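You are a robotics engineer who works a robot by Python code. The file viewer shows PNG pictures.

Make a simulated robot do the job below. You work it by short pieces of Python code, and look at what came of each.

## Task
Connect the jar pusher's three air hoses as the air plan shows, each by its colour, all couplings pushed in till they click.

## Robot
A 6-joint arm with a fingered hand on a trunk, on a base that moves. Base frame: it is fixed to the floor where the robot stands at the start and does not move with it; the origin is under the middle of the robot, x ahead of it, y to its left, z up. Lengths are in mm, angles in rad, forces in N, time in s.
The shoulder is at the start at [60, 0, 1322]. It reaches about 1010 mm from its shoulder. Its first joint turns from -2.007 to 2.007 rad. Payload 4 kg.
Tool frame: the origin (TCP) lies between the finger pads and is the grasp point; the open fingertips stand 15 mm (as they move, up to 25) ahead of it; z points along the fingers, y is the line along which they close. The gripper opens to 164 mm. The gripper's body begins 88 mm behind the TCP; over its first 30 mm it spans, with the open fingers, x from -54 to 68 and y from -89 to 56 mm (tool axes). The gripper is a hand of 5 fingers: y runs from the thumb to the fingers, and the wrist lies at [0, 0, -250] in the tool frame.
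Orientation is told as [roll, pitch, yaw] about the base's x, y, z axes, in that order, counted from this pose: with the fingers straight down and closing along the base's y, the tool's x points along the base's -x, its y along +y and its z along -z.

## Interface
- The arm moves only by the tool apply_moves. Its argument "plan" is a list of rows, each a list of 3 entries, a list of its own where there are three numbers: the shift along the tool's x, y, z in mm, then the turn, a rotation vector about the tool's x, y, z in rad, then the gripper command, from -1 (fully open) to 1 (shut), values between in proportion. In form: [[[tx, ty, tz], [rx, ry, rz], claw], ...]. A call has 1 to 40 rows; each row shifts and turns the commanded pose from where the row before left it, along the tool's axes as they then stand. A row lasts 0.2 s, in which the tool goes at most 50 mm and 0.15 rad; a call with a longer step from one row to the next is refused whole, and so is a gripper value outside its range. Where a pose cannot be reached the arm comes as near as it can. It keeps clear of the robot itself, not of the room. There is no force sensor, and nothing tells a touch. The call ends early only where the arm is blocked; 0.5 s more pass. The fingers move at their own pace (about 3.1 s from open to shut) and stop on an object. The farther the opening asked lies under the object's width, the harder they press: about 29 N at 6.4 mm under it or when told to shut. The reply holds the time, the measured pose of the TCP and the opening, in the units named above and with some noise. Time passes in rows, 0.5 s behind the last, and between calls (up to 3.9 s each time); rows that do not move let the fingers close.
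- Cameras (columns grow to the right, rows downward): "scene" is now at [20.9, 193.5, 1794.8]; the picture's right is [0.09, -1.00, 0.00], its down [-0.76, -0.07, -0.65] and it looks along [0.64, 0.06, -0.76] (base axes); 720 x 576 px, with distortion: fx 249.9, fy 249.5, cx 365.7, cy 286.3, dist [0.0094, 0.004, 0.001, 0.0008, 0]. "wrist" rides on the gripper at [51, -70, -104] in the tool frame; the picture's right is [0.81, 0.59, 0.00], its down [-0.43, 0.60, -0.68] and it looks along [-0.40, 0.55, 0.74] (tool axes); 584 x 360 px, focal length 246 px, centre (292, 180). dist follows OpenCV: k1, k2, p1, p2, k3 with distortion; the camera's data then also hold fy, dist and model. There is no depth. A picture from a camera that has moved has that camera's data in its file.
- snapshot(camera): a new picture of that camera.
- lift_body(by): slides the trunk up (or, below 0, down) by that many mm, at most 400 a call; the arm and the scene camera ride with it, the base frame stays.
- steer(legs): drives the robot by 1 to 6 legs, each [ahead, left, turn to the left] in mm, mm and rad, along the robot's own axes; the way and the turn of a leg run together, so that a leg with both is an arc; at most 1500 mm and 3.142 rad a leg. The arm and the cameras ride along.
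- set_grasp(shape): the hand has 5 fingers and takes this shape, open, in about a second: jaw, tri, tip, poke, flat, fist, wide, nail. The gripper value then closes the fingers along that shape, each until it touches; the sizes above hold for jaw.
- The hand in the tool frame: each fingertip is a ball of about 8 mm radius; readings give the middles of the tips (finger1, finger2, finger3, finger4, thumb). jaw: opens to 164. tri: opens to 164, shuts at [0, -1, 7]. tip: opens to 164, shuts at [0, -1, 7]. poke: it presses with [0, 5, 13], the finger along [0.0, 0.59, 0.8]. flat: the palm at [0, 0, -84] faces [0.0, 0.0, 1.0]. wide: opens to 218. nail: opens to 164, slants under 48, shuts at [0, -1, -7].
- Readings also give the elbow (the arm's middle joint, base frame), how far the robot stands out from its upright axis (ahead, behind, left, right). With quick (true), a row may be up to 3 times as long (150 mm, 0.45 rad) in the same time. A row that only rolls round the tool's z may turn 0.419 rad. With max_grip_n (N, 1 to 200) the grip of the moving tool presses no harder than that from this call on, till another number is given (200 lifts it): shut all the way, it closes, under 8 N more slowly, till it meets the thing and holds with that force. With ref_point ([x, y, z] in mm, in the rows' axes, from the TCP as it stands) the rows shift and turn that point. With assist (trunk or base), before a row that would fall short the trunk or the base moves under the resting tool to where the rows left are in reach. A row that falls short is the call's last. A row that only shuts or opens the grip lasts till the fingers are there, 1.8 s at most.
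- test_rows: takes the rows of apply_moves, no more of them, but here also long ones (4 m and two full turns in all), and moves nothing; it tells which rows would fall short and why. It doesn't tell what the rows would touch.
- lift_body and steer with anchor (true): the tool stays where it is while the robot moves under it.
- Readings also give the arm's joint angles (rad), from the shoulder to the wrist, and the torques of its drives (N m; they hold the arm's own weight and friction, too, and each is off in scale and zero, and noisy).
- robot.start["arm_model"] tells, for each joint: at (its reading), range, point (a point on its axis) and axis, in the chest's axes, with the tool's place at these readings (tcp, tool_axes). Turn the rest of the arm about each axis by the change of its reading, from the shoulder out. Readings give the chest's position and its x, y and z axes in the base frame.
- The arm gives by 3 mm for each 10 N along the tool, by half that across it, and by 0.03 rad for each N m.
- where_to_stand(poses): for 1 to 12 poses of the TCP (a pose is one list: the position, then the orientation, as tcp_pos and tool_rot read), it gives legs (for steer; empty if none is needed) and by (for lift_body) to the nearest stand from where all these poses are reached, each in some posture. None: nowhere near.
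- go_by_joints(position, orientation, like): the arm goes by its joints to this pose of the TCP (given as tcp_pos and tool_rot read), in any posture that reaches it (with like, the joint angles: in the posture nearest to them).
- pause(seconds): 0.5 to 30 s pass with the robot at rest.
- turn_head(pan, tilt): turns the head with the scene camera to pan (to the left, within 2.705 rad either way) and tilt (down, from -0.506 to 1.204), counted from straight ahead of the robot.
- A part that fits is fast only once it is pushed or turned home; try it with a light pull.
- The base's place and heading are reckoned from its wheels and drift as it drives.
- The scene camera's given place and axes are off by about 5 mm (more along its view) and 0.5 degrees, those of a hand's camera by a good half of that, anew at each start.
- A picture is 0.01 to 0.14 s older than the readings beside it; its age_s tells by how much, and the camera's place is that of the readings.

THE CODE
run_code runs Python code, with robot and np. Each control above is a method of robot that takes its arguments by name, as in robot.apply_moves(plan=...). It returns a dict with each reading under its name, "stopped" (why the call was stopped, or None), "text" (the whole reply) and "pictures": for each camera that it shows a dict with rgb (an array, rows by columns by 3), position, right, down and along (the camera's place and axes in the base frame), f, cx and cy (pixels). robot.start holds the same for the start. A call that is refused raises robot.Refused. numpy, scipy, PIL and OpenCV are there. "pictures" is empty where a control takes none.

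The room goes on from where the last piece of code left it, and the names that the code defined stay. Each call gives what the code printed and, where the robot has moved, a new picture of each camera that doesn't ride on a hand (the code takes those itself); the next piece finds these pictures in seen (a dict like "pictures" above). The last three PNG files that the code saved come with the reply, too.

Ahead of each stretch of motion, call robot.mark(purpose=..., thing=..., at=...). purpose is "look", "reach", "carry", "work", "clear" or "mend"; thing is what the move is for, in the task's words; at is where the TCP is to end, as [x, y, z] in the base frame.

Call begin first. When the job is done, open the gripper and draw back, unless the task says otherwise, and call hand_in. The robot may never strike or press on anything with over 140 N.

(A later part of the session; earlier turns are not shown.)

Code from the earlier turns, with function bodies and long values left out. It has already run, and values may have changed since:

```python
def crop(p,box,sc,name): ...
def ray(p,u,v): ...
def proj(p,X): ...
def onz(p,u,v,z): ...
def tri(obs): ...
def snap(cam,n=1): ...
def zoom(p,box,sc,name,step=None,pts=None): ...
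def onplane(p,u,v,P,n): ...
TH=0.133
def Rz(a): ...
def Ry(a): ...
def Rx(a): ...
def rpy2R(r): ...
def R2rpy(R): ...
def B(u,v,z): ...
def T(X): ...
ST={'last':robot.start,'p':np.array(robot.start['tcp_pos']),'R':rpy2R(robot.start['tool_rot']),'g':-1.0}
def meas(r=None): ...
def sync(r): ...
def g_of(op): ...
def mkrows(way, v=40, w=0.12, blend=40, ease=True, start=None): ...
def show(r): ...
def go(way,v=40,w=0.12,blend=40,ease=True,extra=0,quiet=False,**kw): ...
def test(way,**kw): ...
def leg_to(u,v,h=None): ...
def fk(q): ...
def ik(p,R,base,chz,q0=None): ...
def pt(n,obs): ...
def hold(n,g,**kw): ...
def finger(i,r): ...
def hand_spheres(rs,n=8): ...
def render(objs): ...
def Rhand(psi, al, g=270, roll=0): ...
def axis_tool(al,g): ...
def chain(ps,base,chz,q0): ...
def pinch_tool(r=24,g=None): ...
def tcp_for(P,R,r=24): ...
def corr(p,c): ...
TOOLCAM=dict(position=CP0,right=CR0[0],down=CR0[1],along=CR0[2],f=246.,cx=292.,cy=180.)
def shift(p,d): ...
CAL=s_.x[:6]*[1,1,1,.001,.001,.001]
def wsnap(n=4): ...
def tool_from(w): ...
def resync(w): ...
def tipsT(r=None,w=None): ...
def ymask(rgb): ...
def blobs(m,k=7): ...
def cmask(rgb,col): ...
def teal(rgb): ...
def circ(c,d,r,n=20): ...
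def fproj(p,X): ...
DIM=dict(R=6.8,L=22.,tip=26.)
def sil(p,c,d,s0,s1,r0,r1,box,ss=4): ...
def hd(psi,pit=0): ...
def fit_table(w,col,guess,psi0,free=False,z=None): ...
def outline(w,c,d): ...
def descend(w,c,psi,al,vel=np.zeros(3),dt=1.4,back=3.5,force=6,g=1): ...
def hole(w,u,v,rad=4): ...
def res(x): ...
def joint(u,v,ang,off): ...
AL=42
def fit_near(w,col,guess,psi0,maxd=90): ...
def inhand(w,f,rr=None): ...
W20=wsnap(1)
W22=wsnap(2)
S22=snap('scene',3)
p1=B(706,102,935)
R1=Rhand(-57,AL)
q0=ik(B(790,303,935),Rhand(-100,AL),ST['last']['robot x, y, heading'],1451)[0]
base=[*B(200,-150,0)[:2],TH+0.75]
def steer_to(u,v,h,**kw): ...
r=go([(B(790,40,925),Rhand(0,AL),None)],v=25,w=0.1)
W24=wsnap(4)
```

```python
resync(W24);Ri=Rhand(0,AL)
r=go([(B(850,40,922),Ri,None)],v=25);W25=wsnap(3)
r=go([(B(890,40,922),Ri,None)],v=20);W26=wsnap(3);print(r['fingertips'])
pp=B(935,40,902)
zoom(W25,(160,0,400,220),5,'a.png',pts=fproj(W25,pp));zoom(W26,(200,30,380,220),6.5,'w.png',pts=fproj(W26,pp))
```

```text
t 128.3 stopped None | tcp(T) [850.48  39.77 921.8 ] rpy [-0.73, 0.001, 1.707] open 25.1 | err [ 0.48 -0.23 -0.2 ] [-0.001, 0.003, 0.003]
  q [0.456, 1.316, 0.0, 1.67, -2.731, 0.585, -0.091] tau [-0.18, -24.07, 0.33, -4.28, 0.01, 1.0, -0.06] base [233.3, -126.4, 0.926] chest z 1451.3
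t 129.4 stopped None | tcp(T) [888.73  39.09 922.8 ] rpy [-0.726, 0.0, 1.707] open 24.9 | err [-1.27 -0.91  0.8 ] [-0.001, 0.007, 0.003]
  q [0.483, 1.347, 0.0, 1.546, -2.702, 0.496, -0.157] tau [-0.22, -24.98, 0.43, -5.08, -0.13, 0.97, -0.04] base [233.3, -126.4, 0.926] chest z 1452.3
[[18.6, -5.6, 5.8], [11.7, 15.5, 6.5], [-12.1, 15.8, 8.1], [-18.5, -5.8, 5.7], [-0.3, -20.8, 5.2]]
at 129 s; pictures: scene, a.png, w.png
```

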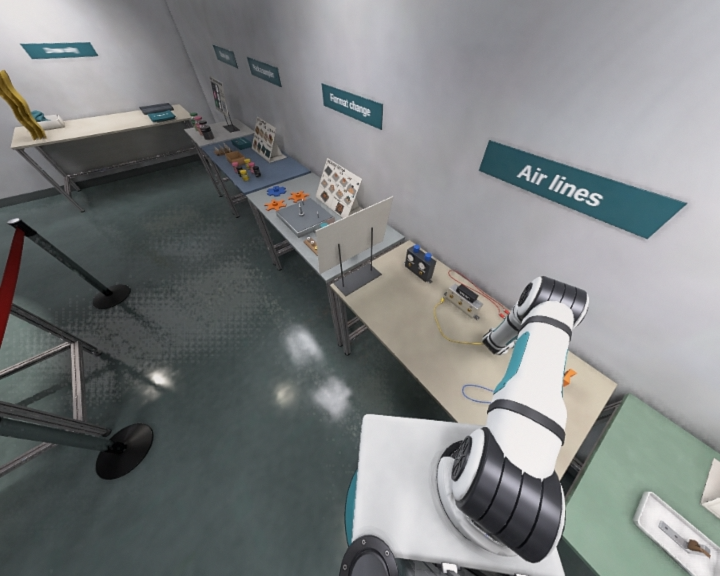

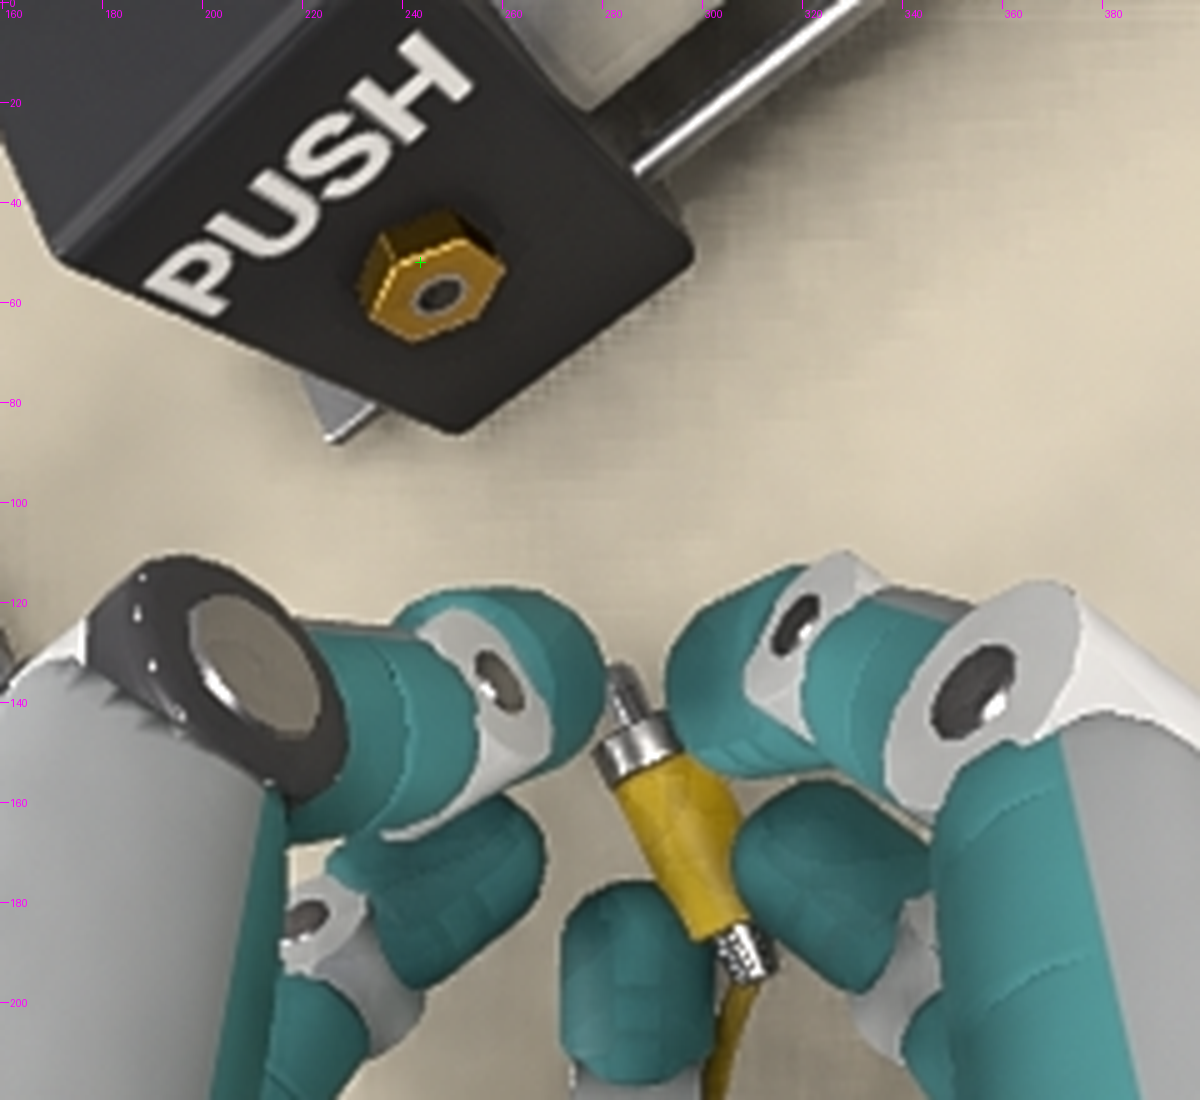

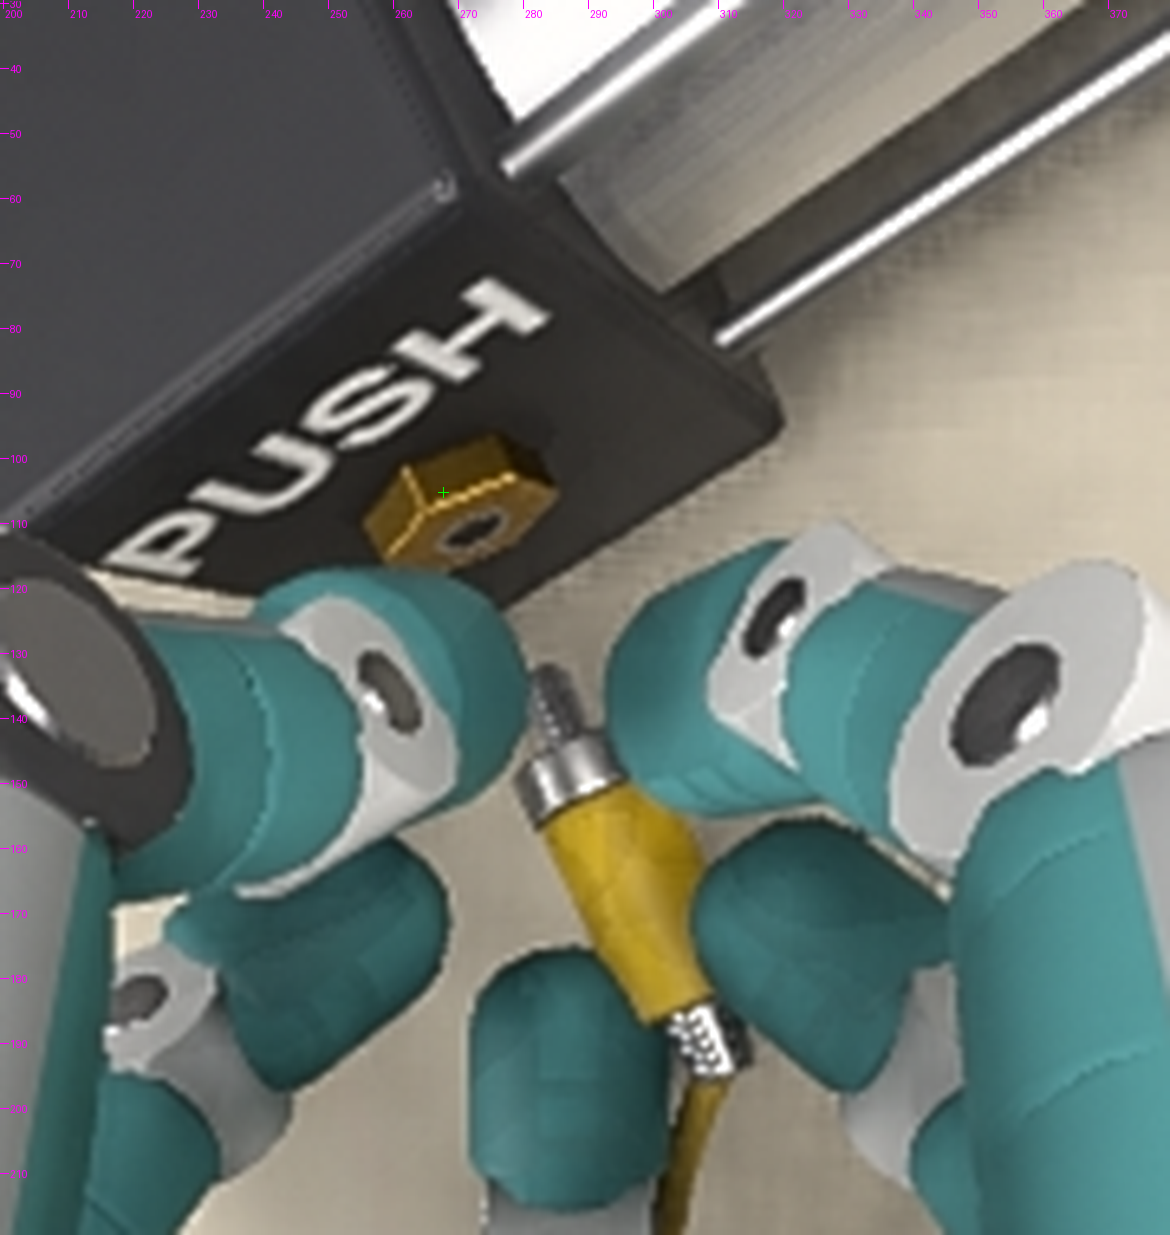

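```python
ZT=859.5;ZC=866.3;DIM.update(R=6.6,L=21.3,tip=25.8)
h25=hole(W25,247.2,58.3,4);h26=hole(W26,272.2,111.2,4);print(h25,h26)
H=pt('hole',[(W25,247.2,58.3),(W26,272.2,111.2)])
pt('botFR',[(W25,298.7,50),(W26,320.3,94.5)]);pt('topFL',[(W25,170,50.5),(W26,199.5,110.5)]);pt('botFL',[(W24,228.5,26.5),(W25,251,86.7)])
pt('hexL',[(W25,238.7,53),(W26,265,108)]);pt('hexR',[(W25,260.6,53.3),(W26,285.6,104.8)])
pt('foot',[(W24,206.3,31),(W25,226,87.8)])
for z in (857,860):print([T(onz(W25,*a,z)) for a in [(298.7,50),(251,86.7)]])
print('valve',[T(onz(W24,*a,ZT+44)) for a in [(82.5,121.3),(58.5,146),(36.5,168)]])
def toolpt(w,X): p,R=tool_from(w);return R.T@(X-p)
a=onz(W20,282.5,133.3,ZC);b=onz(W20,311.3,197.3,ZC);LEN=np.linalg.norm(a-b);print('len',LEN,toolpt(W20,a),toolpt(W20,b))
zoom(W26,(265,120,325,205),14,'a.png',step=5);zoom(W20,(265,120,325,205),14,'b.png',step=5)
```

```text
[247.25  58.76] [272.53 111.52]
hole [930.57  39.73 901.06] [0.3, 0.3]
botFR [936.76  14.52 859.44] [0.2, 0.2]
topFL [940.82  66.04 935.39] [1.0, 1.0]
botFL [943.24  67.87 847.23] [0.4, 0.4]
hexL [931.78  40.33 908.67] [0.4, 0.4]
hexR [931.75  32.1  894.3 ] [0.4, 0.4]
foot [959.68  92.81 843.43] [0.8, 0.8]
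[array([938.13,  15.05, 857.  ]), array([937.95,  64.33, 857.  ])]
[array([936.46,  14.61, 860.  ]), array([936.29,  63.1 , 860.  ])]
valve [array([925.65, 220.04, 903.5 ]), array([926.32, 270.44, 903.5 ]), array([927.62, 324.4 , 903.5 ])]
len 43.45045320960604 [ 0.47 -5.08 30.53] [-0.69 27.16  1.44]
at 129 s; pictures: a.png, b.png
```

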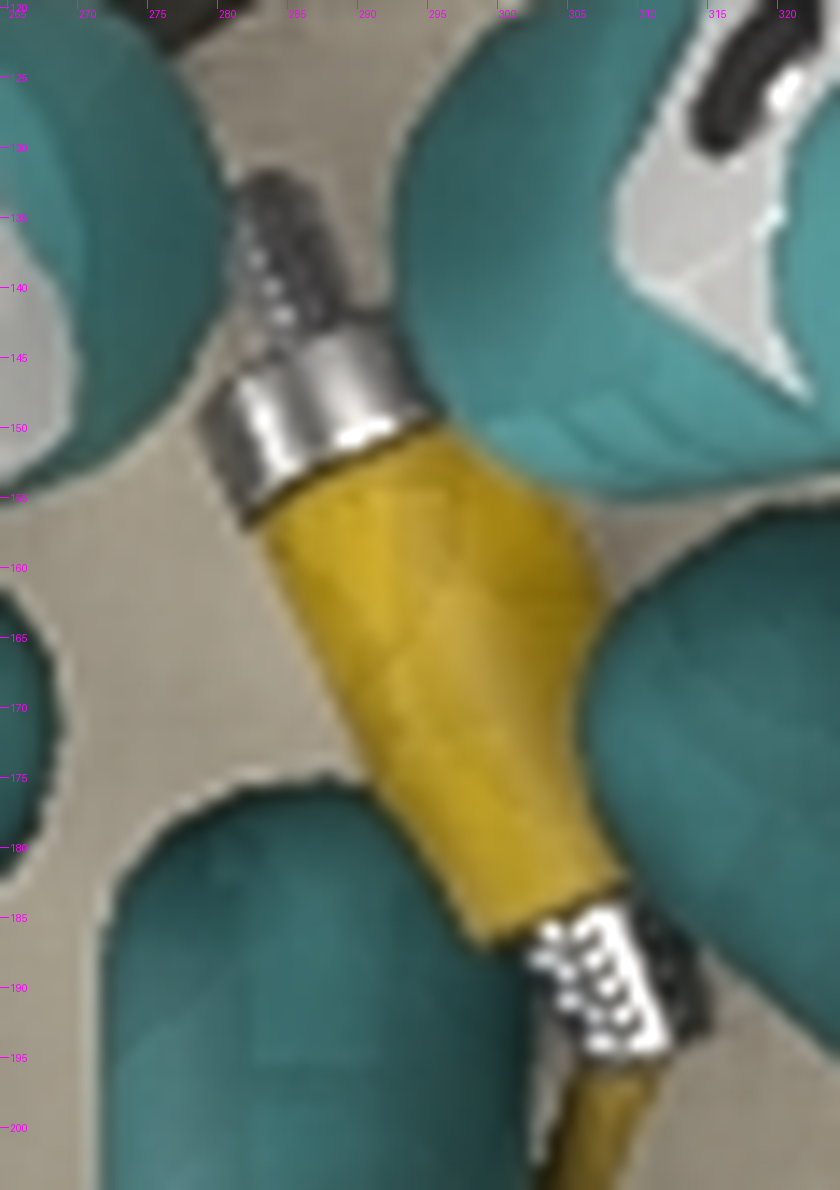

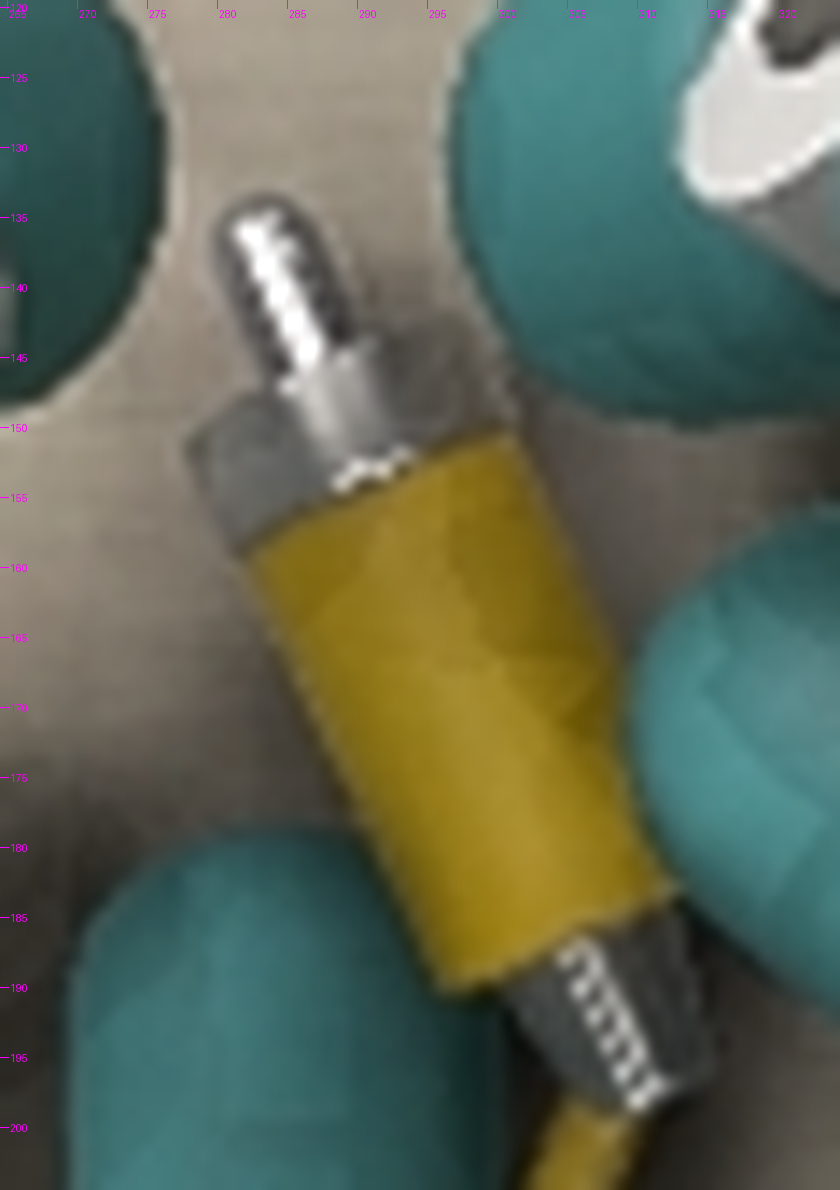

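```python
TC=corr(TOOLCAM,CAL)
def atdepth(p,u,v,z):
    o,d=ray(p,u,v);return o+d*z/(d@p['along'])
ta=toolpt(W20,onz(W20,282.3,133.5,ZC));tb=toolpt(W20,onz(W20,310.6,196.8,ZC))
da,db=[(x-TC['position'])@TC['along'] for x in(ta,tb)];print(da,db)
tip_t=atdepth(TC,283,131.8,da*1.012);end_t=atdepth(TC,310.8,194.4,db*1.012);print(tip_t,end_t)
p,R=tool_from(W26);tipw=p+R@tip_t;endw=p+R@end_t;d=T(tipw-endw)/np.linalg.norm(tipw-endw);print(T(tipw),d)
H=onz(W26,272.2,111.2,900.5);print(T(H),T(onz(W25,247.2,58.3,900.5)))
print('top edge',T(onz(W26,199.5,110.5,939)),T(onz(W26,268,58.3,939)))
thumb=p+R@np.array([0,-20.3,6]);print('thumb',T(thumb))
```

```text
153.04277659582573 149.81121752329227
[ 0.48 -4.69 32.82] [-0.87 27.15  3.98]
[915.6   39.04 900.64] [ 1.   -0.03 -0.01]
[930.75  39.6  900.5 ] [931.02  40.27 900.5 ]
top edge [938.27  62.18 939.  ] [937.3   16.02 939.  ]
thumb [909.51  39.52 931.07]
at 129 s; pictures: none, as the robot has not moved
```

```python
resync(W26);ax=hd(-1.2)
robot.mark(purpose='work',thing='yellow coupling into PUSH',at=(ST['p']+25*ax).tolist())
off=H-tipw;off-=ax*(off@ax)
r=go([(ST['p']+off+12*ax,None,None)],v=8,ease=False);W27=wsnap(1);print(r['fingertips'][1:3])
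zoom(W27,(250,100,330,205),9,'a.png',step=5)
p,R=tool_from(W27);print(T(p+R@tip_t))
```

```text
t 130.3 stopped None | tcp(T) [900.4   39.55 921.7 ] rpy [-0.728, 0.0, 1.706] open 24.9 | err [-1.96 -0.57 -0.27] [0.001, -0.003, 0.001]
  q [0.489, 1.36, 0.0, 1.506, -2.686, 0.471, -0.18] tau [0.15, -25.69, 0.38, -5.28, -0.12, 1.06, -0.05] base [233.3, -126.4, 0.926] chest z 1452.3
[[11.7, 15.5, 6.5], [-12.1, 15.8, 8.1]]
[926.84  41.57 900.02]
at 130 s; pictures: scene, a.png
```

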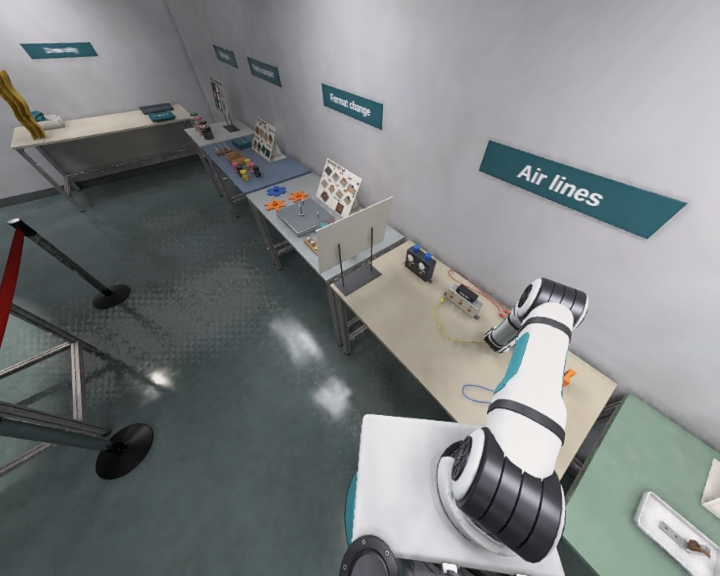

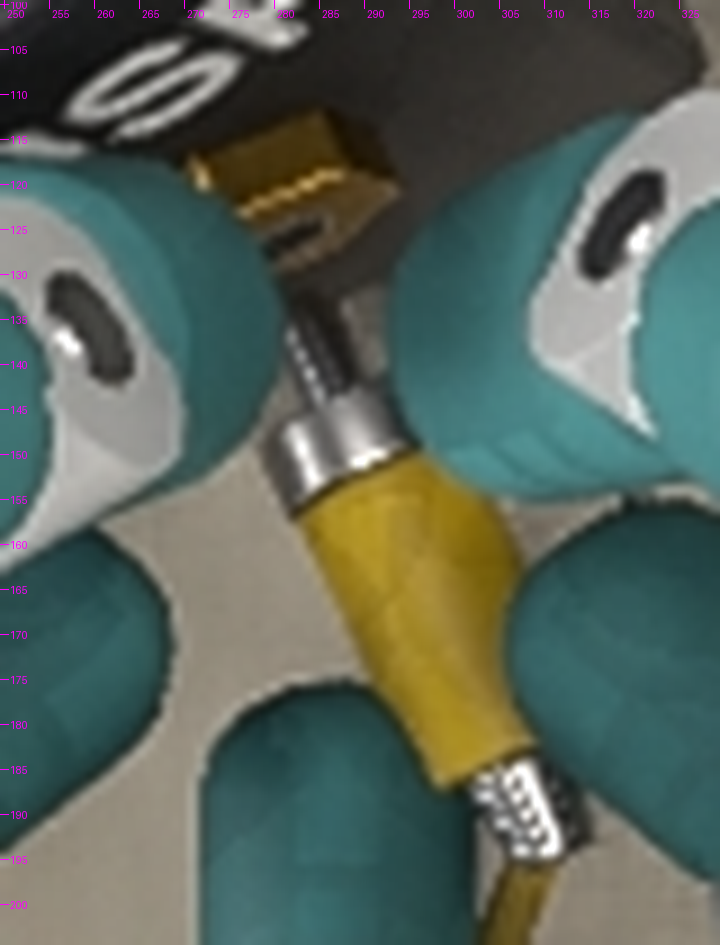

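```python
r=go([(ST['p']+B(0,-0.9,0)+3*ax,None,None),(ST['p']+B(0,-0.9,0)+8*ax,None,None)],v=3,blend=0,ease=False);W28=wsnap(1);print(r['fingertips'])
zoom(W28,(250,100,330,205),9,'a.png',step=5)
p,R=tool_from(W28);print(T(p+R@tip_t))
```

```text
t 131.2 stopped None | tcp(T) [905.42  39.38 923.  ] rpy [-0.719, 0.001, 1.708] open 24.8 | err [-4.93  0.33  1.03] [-0.001, 0.006, 0.003]
  q [0.496, 1.363, 0.0, 1.485, -2.677, 0.449, -0.197] tau [1.36, -29.49, 0.33, -10.2, -0.06, 2.35, -0.15] base [233.1, -126.4, 0.928] chest z 1452.1
[[18.6, -5.6, 5.8], [10.6, 17.8, 6.9], [-12.7, 18.3, 6.8], [-18.5, -5.8, 5.7], [-0.3, -20.8, 5.2]]
[934.02  40.14 901.  ]
at 131 s; pictures: scene, a.png
```

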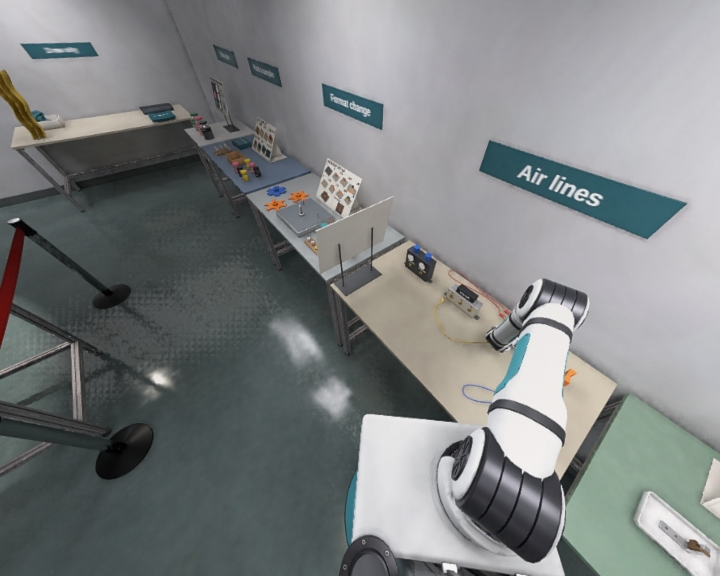

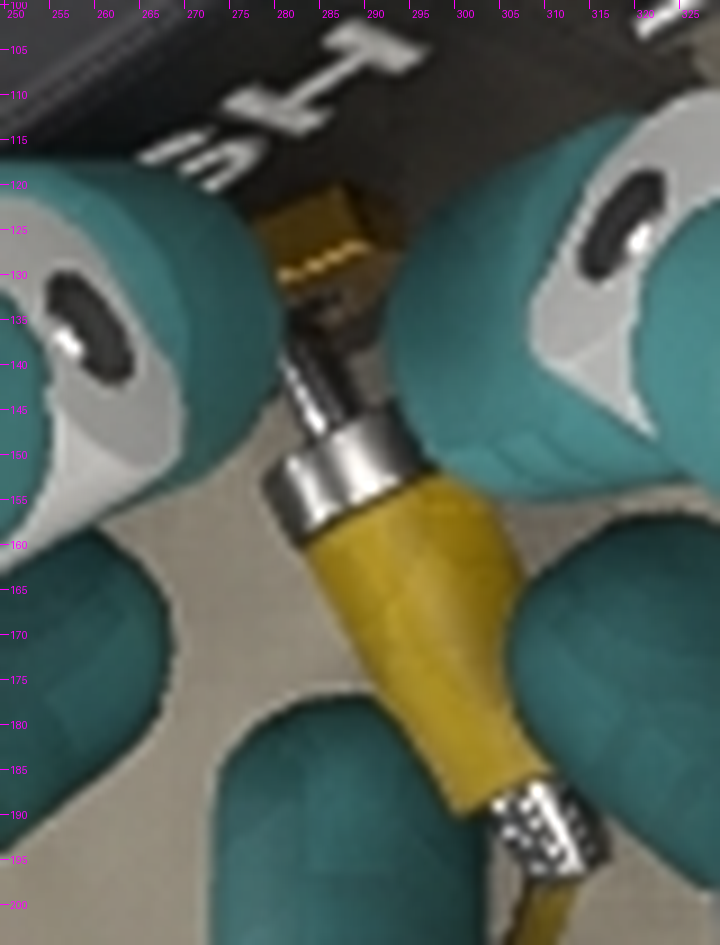

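```python
W28=wsnap(8)
def gam(w,g=0.5): return (255*(w['rgb']/255.)**g).astype(np.uint8)
zoom(gam(W28),(272,115,302,155),26,'a.png',step=2);zoom(gam(W27),(268,108,298,148),26,'b.png',step=2)
H8=onz(W28,284.8,133.6,900.5);print(T(H8))
J=np.stack([fproj(W28,H8+e)[0]-fproj(W28,H8)[0] for e in (ax,B(0,1,0),np.array([0,0,1.]))],1);print(J)
print(np.linalg.solve(J[:,1:],[-2.1,2.0]))
```

```text
[932.78  39.7  900.5 ]
[[-0.65 -1.28 -0.65]
 [-1.42  0.78 -0.1 ]]
[ 2.37 -1.41]
at 131 s; pictures: a.png, b.png
```

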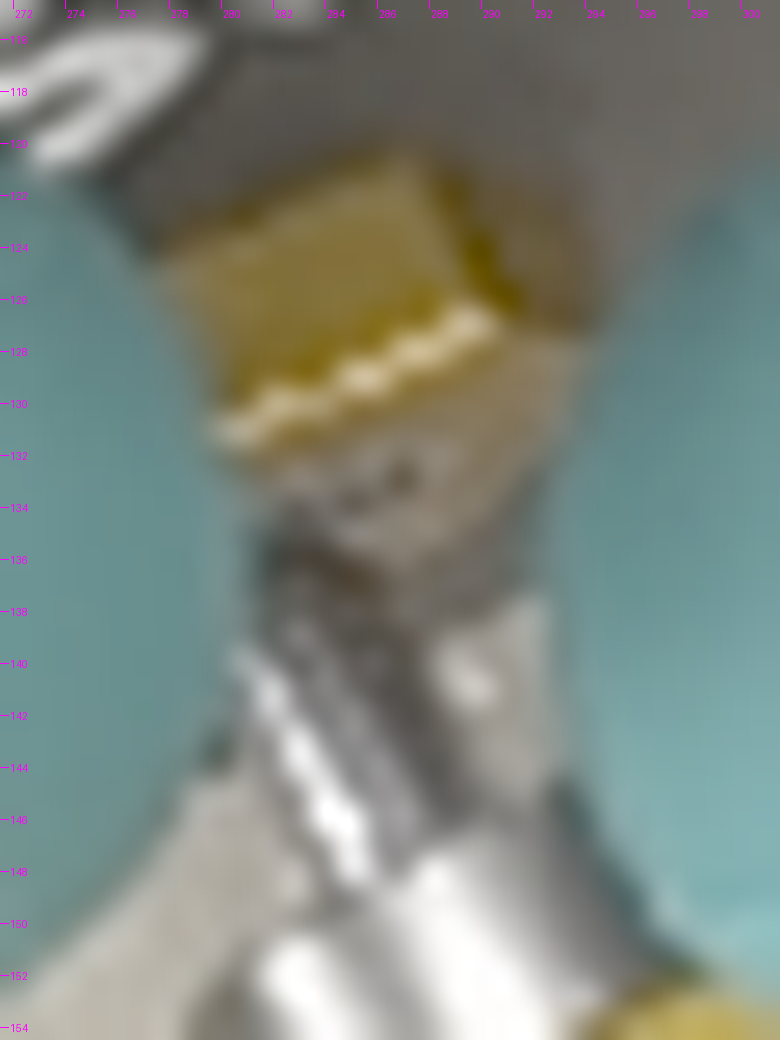

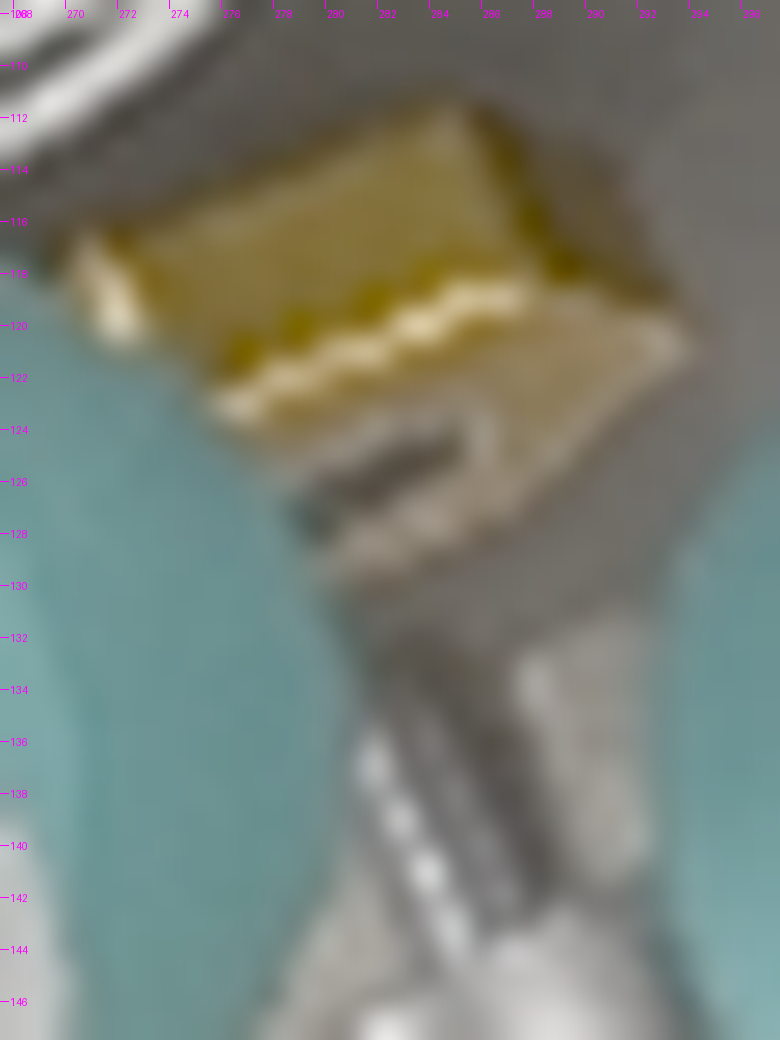

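```python
r=go([(ST['p']-4.5*ax+B(0,-0.5,0),None,None),(ST['p']-4.5*ax+B(0,-1.6,0),None,None)],v=4.6,blend=0,ease=False);W29=wsnap(6);print(r['fingertips'][1:3])
zoom(gam(W29),(270,113,300,153),26,'a.png',step=2);zoom(W29,(250,100,330,205),9,'b.png',step=5)
```

```text
t 132.3 stopped None | tcp(T) [905.29  37.68 922.  ] rpy [-0.726, -0.001, 1.707] open 24.4 | err [-0.56  0.14  0.03] [0.002, -0.001, 0.002]
  q [0.497, 1.361, 0.0, 1.496, -2.693, 0.461, -0.183] tau [-0.25, -25.42, 0.4, -6.67, 0.07, 1.36, -0.14] base [233.4, -126.3, 0.926] chest z 1450.2
[[11.2, 15.3, 6.1], [-11.4, 14.7, 6.6]]
at 133 s; pictures: scene, a.png, b.png
```

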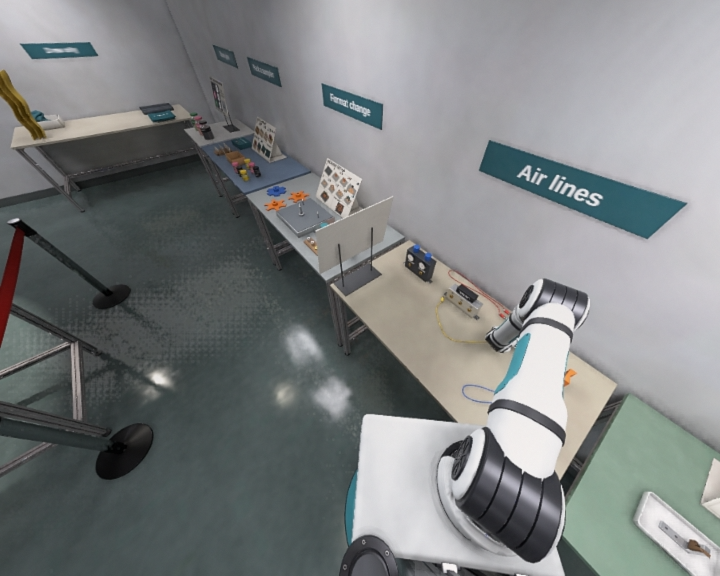

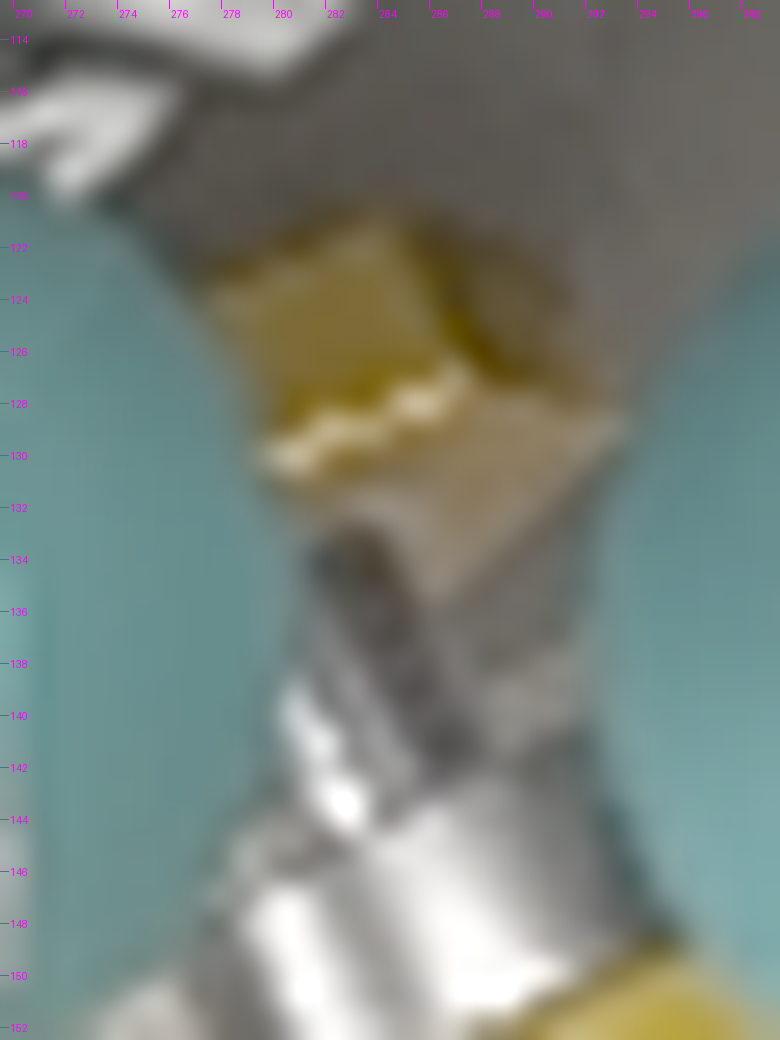

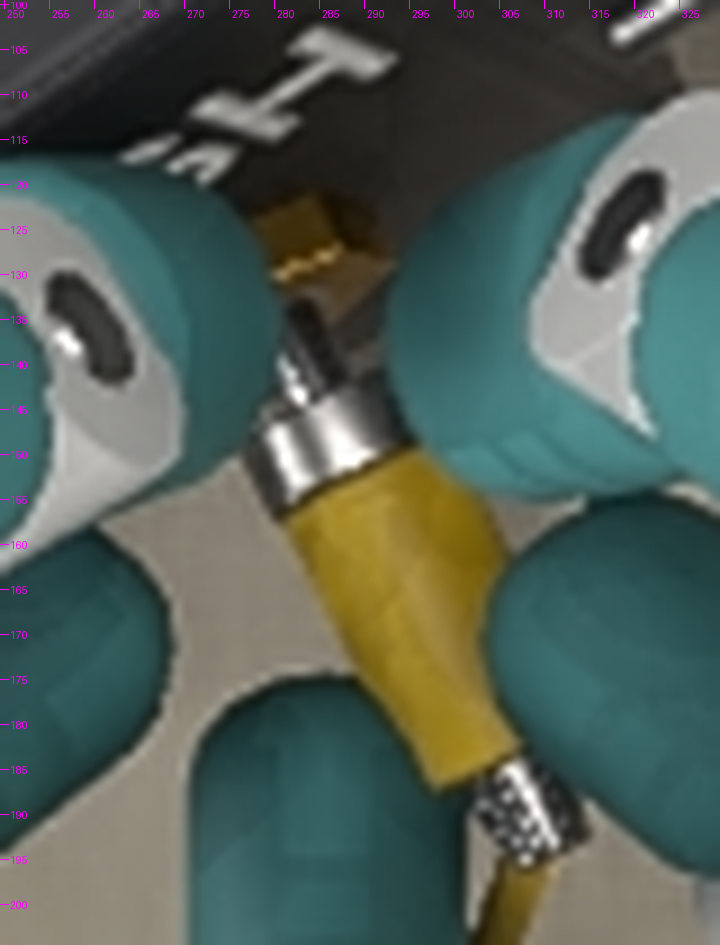

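```python
r=go([(ST['p']+5*ax,None,None)],v=2.5,ease=False);W30=wsnap(4);print(r['fingertips'])
zoom(gam(W30),(270,113,300,153),26,'a.png',step=2);zoom(W30,(250,100,330,205),9,'b.png',step=5)
```

```text
t 133.7 stopped None | tcp(T) [908.16  38.01 922.  ] rpy [-0.725, 0.001, 1.708] open 25.0 | err [-2.69  0.57  0.03] [-0.001, -0.0, 0.003]
  q [0.497, 1.363, 0.0, 1.484, -2.683, 0.45, -0.195] tau [0.97, -28.6, 0.24, -8.38, -0.05, 1.9, -0.14] base [233.2, -126.4, 0.926] chest z 1451.7
[[18.6, -5.6, 5.8], [11.5, 17.4, 6.8], [-11.3, 17.8, 5.4], [-18.5, -5.8, 5.7], [-0.3, -20.8, 5.2]]
at 134 s; pictures: scene, a.png, b.png
```

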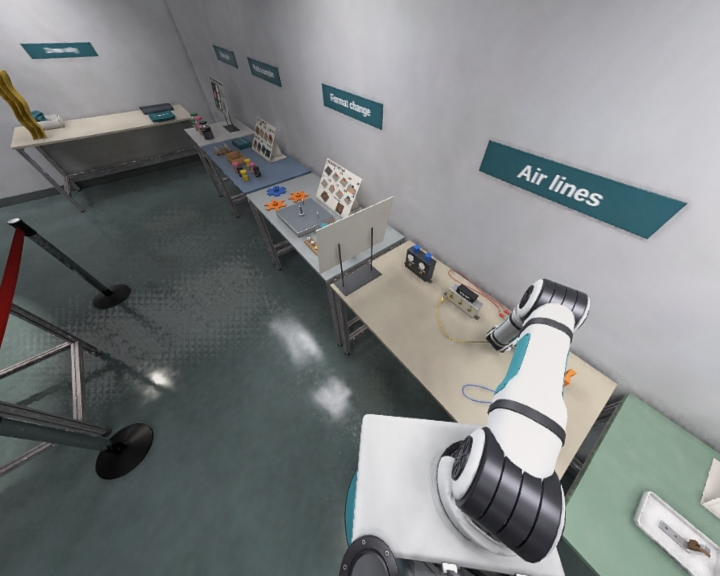

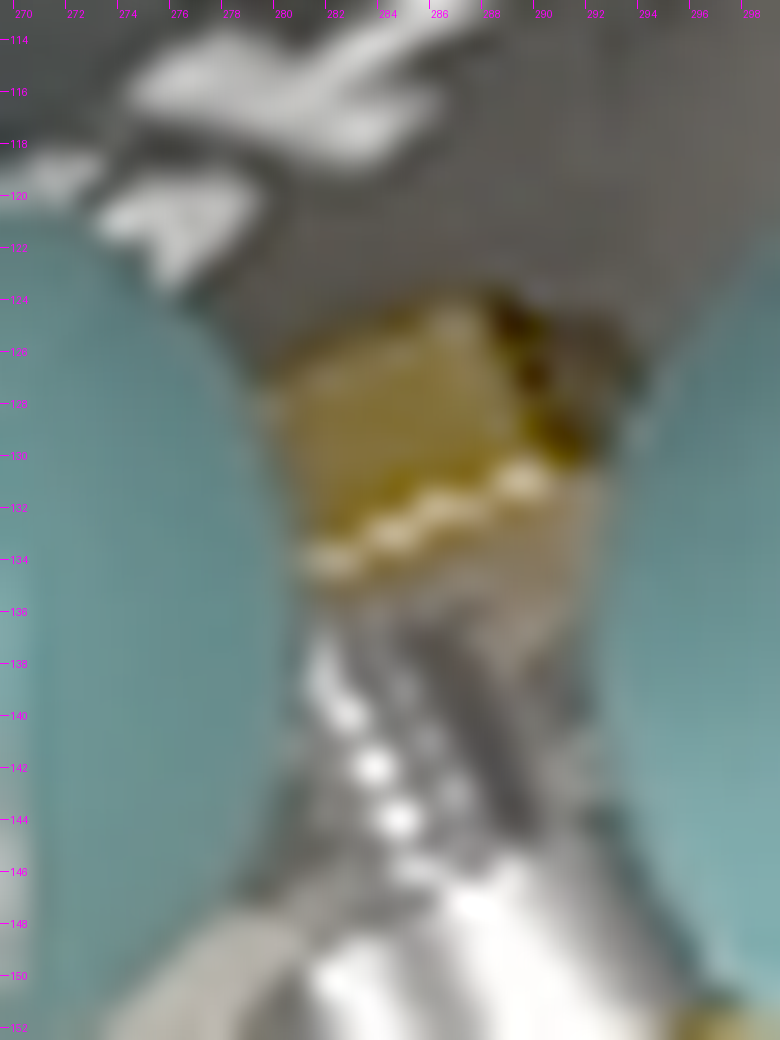

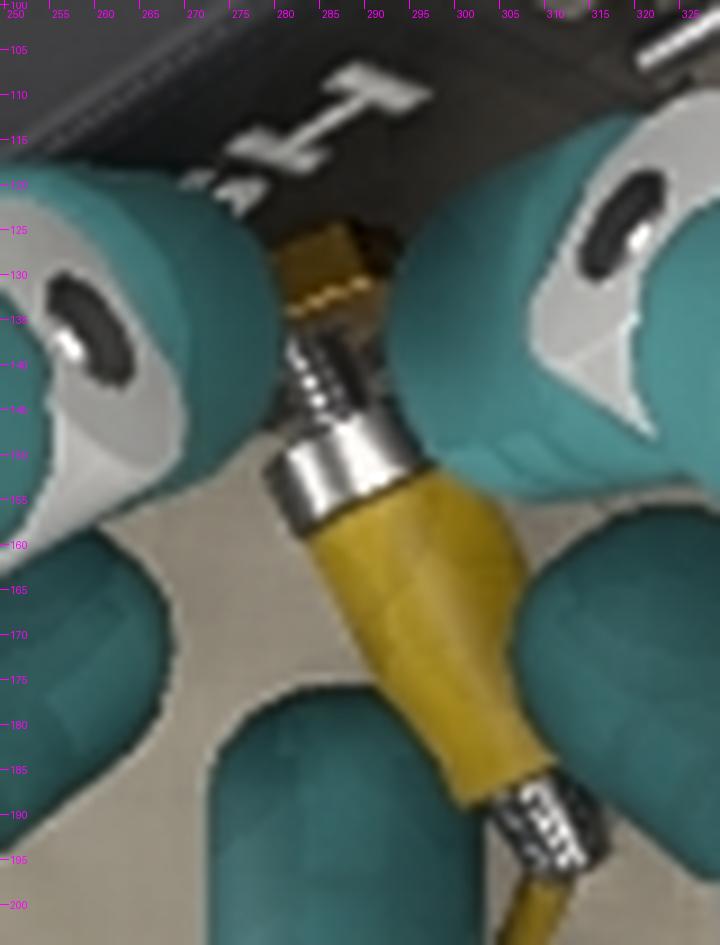

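```python
r=go([(ST['p']+5*ax,None,None)],v=2.5,ease=False);W31=wsnap(4);print(r['fingertips'])
zoom(gam(W31),(270,118,300,158),26,'a.png',step=2);zoom(W31,(250,100,330,205),9,'b.png',step=5)
```

```text
t 134.5 stopped None | tcp(T) [909.65  37.81 922.2 ] rpy [-0.72, 0.001, 1.71] open 24.7 | err [-6.2   0.47  0.23] [-0.001, 0.005, 0.005]
  q [0.499, 1.368, 0.0, 1.471, -2.676, 0.44, -0.204] tau [1.51, -28.86, 0.58, -10.69, -0.07, 2.47, -0.13] base [233.2, -126.4, 0.926] chest z 1451.6
[[18.6, -5.6, 5.8], [11.7, 17.5, 6.6], [-12.1, 16.2, 7.1], [-18.5, -5.8, 5.7], [0.3, -18.3, 5.5]]
at 135 s; pictures: scene, a.png, b.png
```

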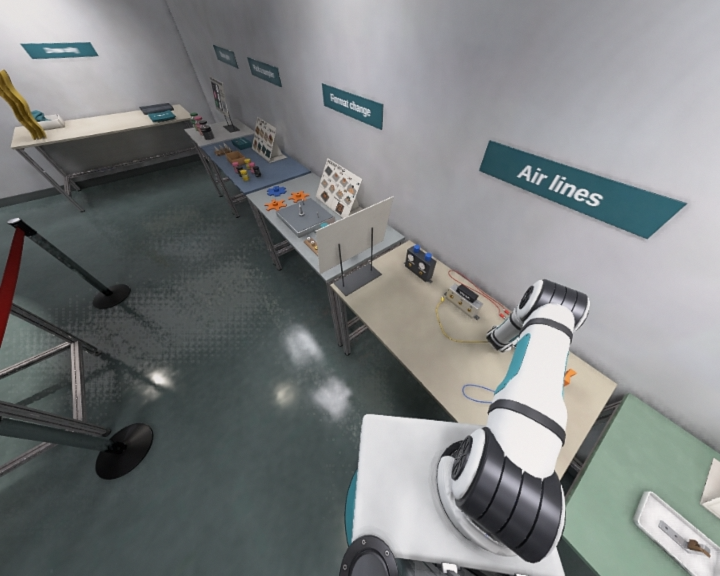

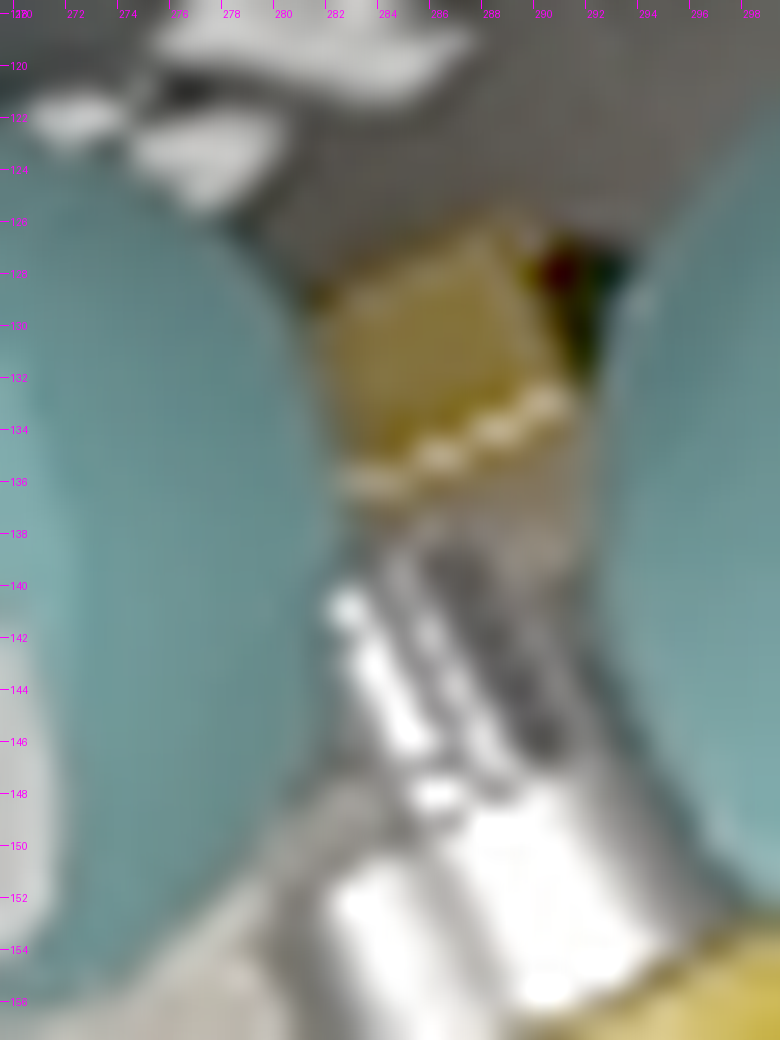

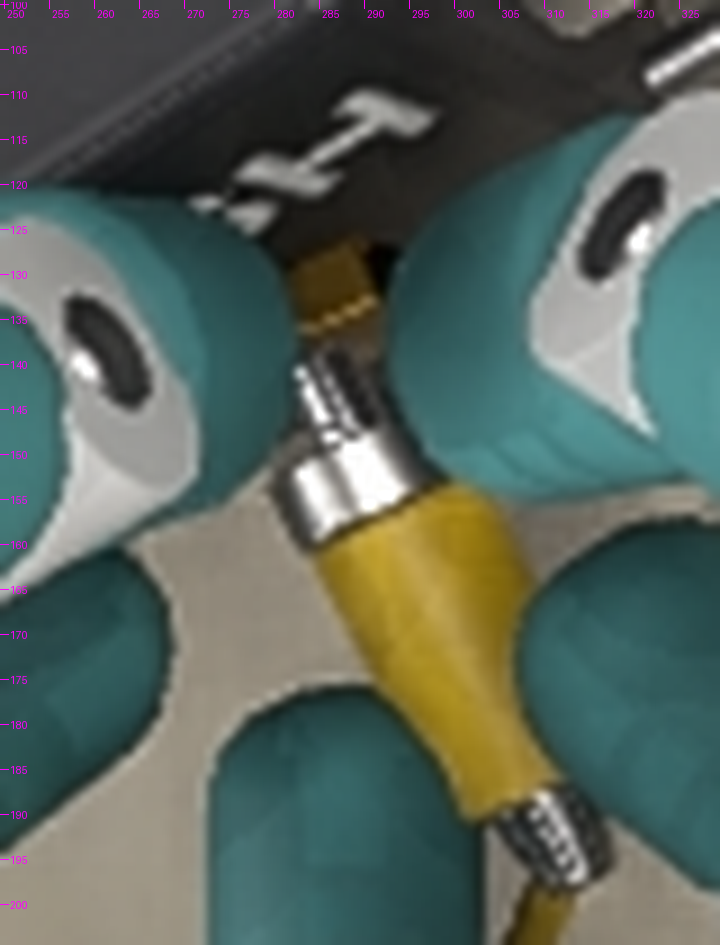

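```python
p0=ST['p'].copy();R=ST['R'];g=g_of(15)
rows=[[(R.T@(ax*s)).tolist(),[0,0,0],g] for s in (0.2,1.8,3,3,2)]
r=robot.apply_moves(plan=rows,max_grip_n=22);ST['last']=r;ST['p']=p0+10*ax;ST['g']=g;show(r);print(r['fingertips'])
W32=wsnap(2)
zoom(gam(W32,.7),(240,90,340,215),8,'b.png',step=5)
```

```text
t 136.3 stopped None | tcp(T) [917.2  37.7 925.4] rpy [-0.72, 0.001, 1.707] open 14.2 | err [-8.65  0.58  3.43] [-0.001, 0.005, 0.002]
  q [0.504, 1.372, 0.0, 1.445, -2.662, 0.417, -0.225] tau [2.18, -28.25, 0.37, -11.36, -0.05, 2.57, -0.13] base [233.1, -126.4, 0.928] chest z 1451.4
[[14.3, -3.2, 5.8], [9.2, 10.8, 5.7], [-10.4, 11.4, 5.9], [-14.1, -4.3, 5.1], [-0.1, -10.2, 3.6]]
at 136 s; pictures: scene, b.png
```

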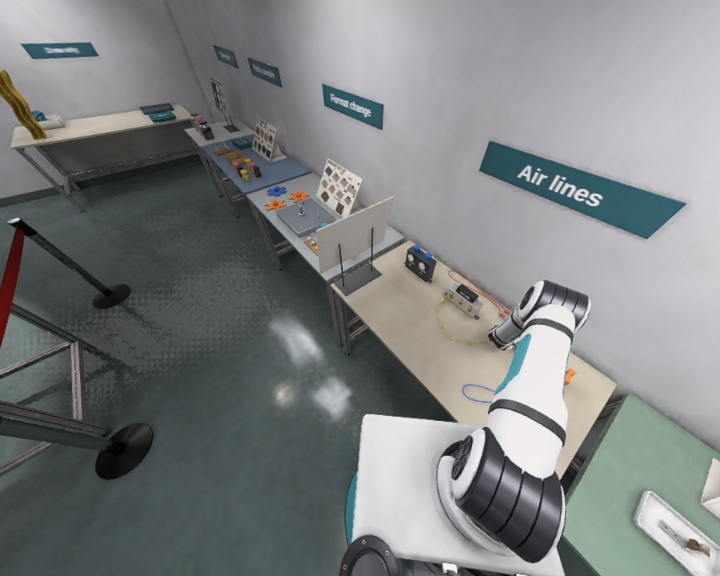

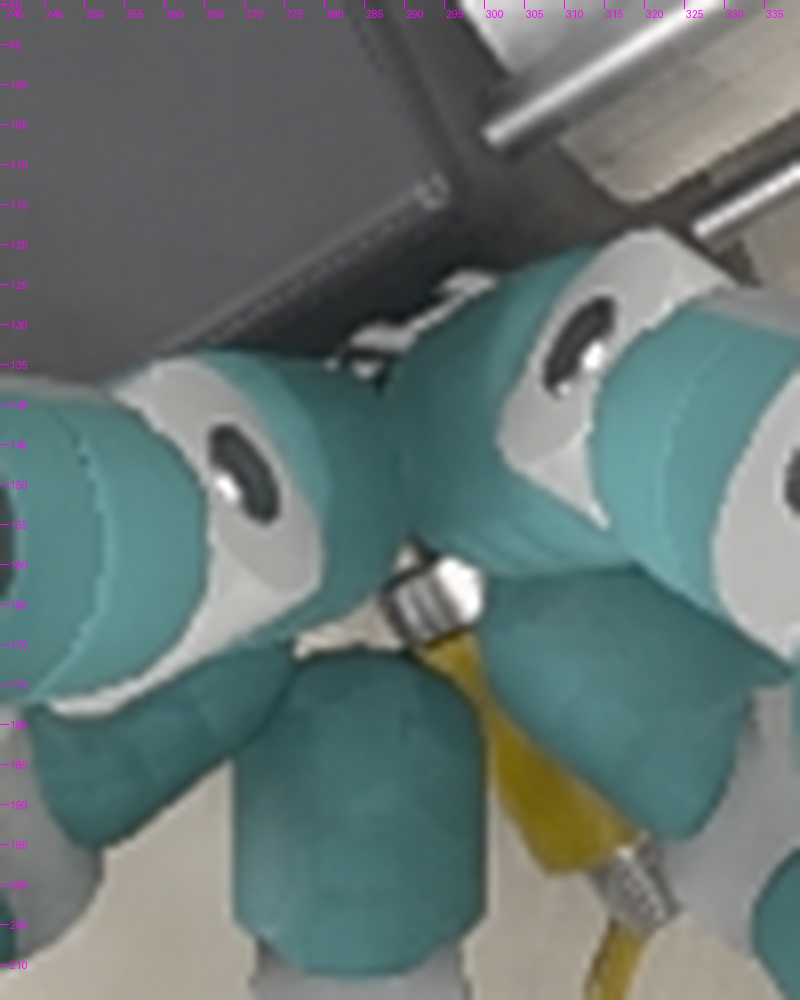

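```python
robot.mark(purpose='mend',thing='yellow coupling in PUSH, new grip',at=(ST['p']-24*ax+[0,0,10]).tolist())
r=go([(ST['p']-9*ax+[0,0,8],None,None),(ST['p']-22*ax+[0,0,12],None,None)],v=8,blend=3,ease=False)
r=hold(1,g_of(46));print(r['fingertips'])
W33=wsnap(4)
zoom(gam(W33,.7),(240,90,340,215),8,'b.png',step=5);zoom(W33,(0,0,584,360),2.4,'w.png')
```

```text
t 137.6 stopped None | tcp(T) [902.01  38.02 935.1 ] rpy [-0.728, 0.001, 1.707] open 15.8 | err [-1.84  0.44  1.13] [-0.0, -0.003, 0.002]
  q [0.494, 1.323, 0.0, 1.538, -2.693, 0.468, -0.18] tau [0.08, -25.8, 0.52, -5.82, 0.03, 0.95, -0.13] base [233.4, -126.4, 0.926] chest z 1451.3
t 138.9 stopped None | tcp(T) [900.69  37.19 934.3 ] rpy [-0.728, 0.001, 1.707] open 46.1 | err [-3.17 -0.39  0.33] [-0.0, -0.003, 0.002]
  q [0.494, 1.323, 0.0, 1.539, -2.693, 0.468, -0.18] tau [-0.27, -26.14, 0.26, -6.05, -0.09, 1.27, -0.04] base [233.2, -126.4, 0.926] chest z 1451.3
[[29.4, -10.2, 6.3], [17.8, 25.3, 7.2], [-17.9, 25.3, 7.0], [-29.8, -9.1, 6.4], [0.0, -30.0, 5.5]]
at 139 s; pictures: scene, b.png, w.png
```

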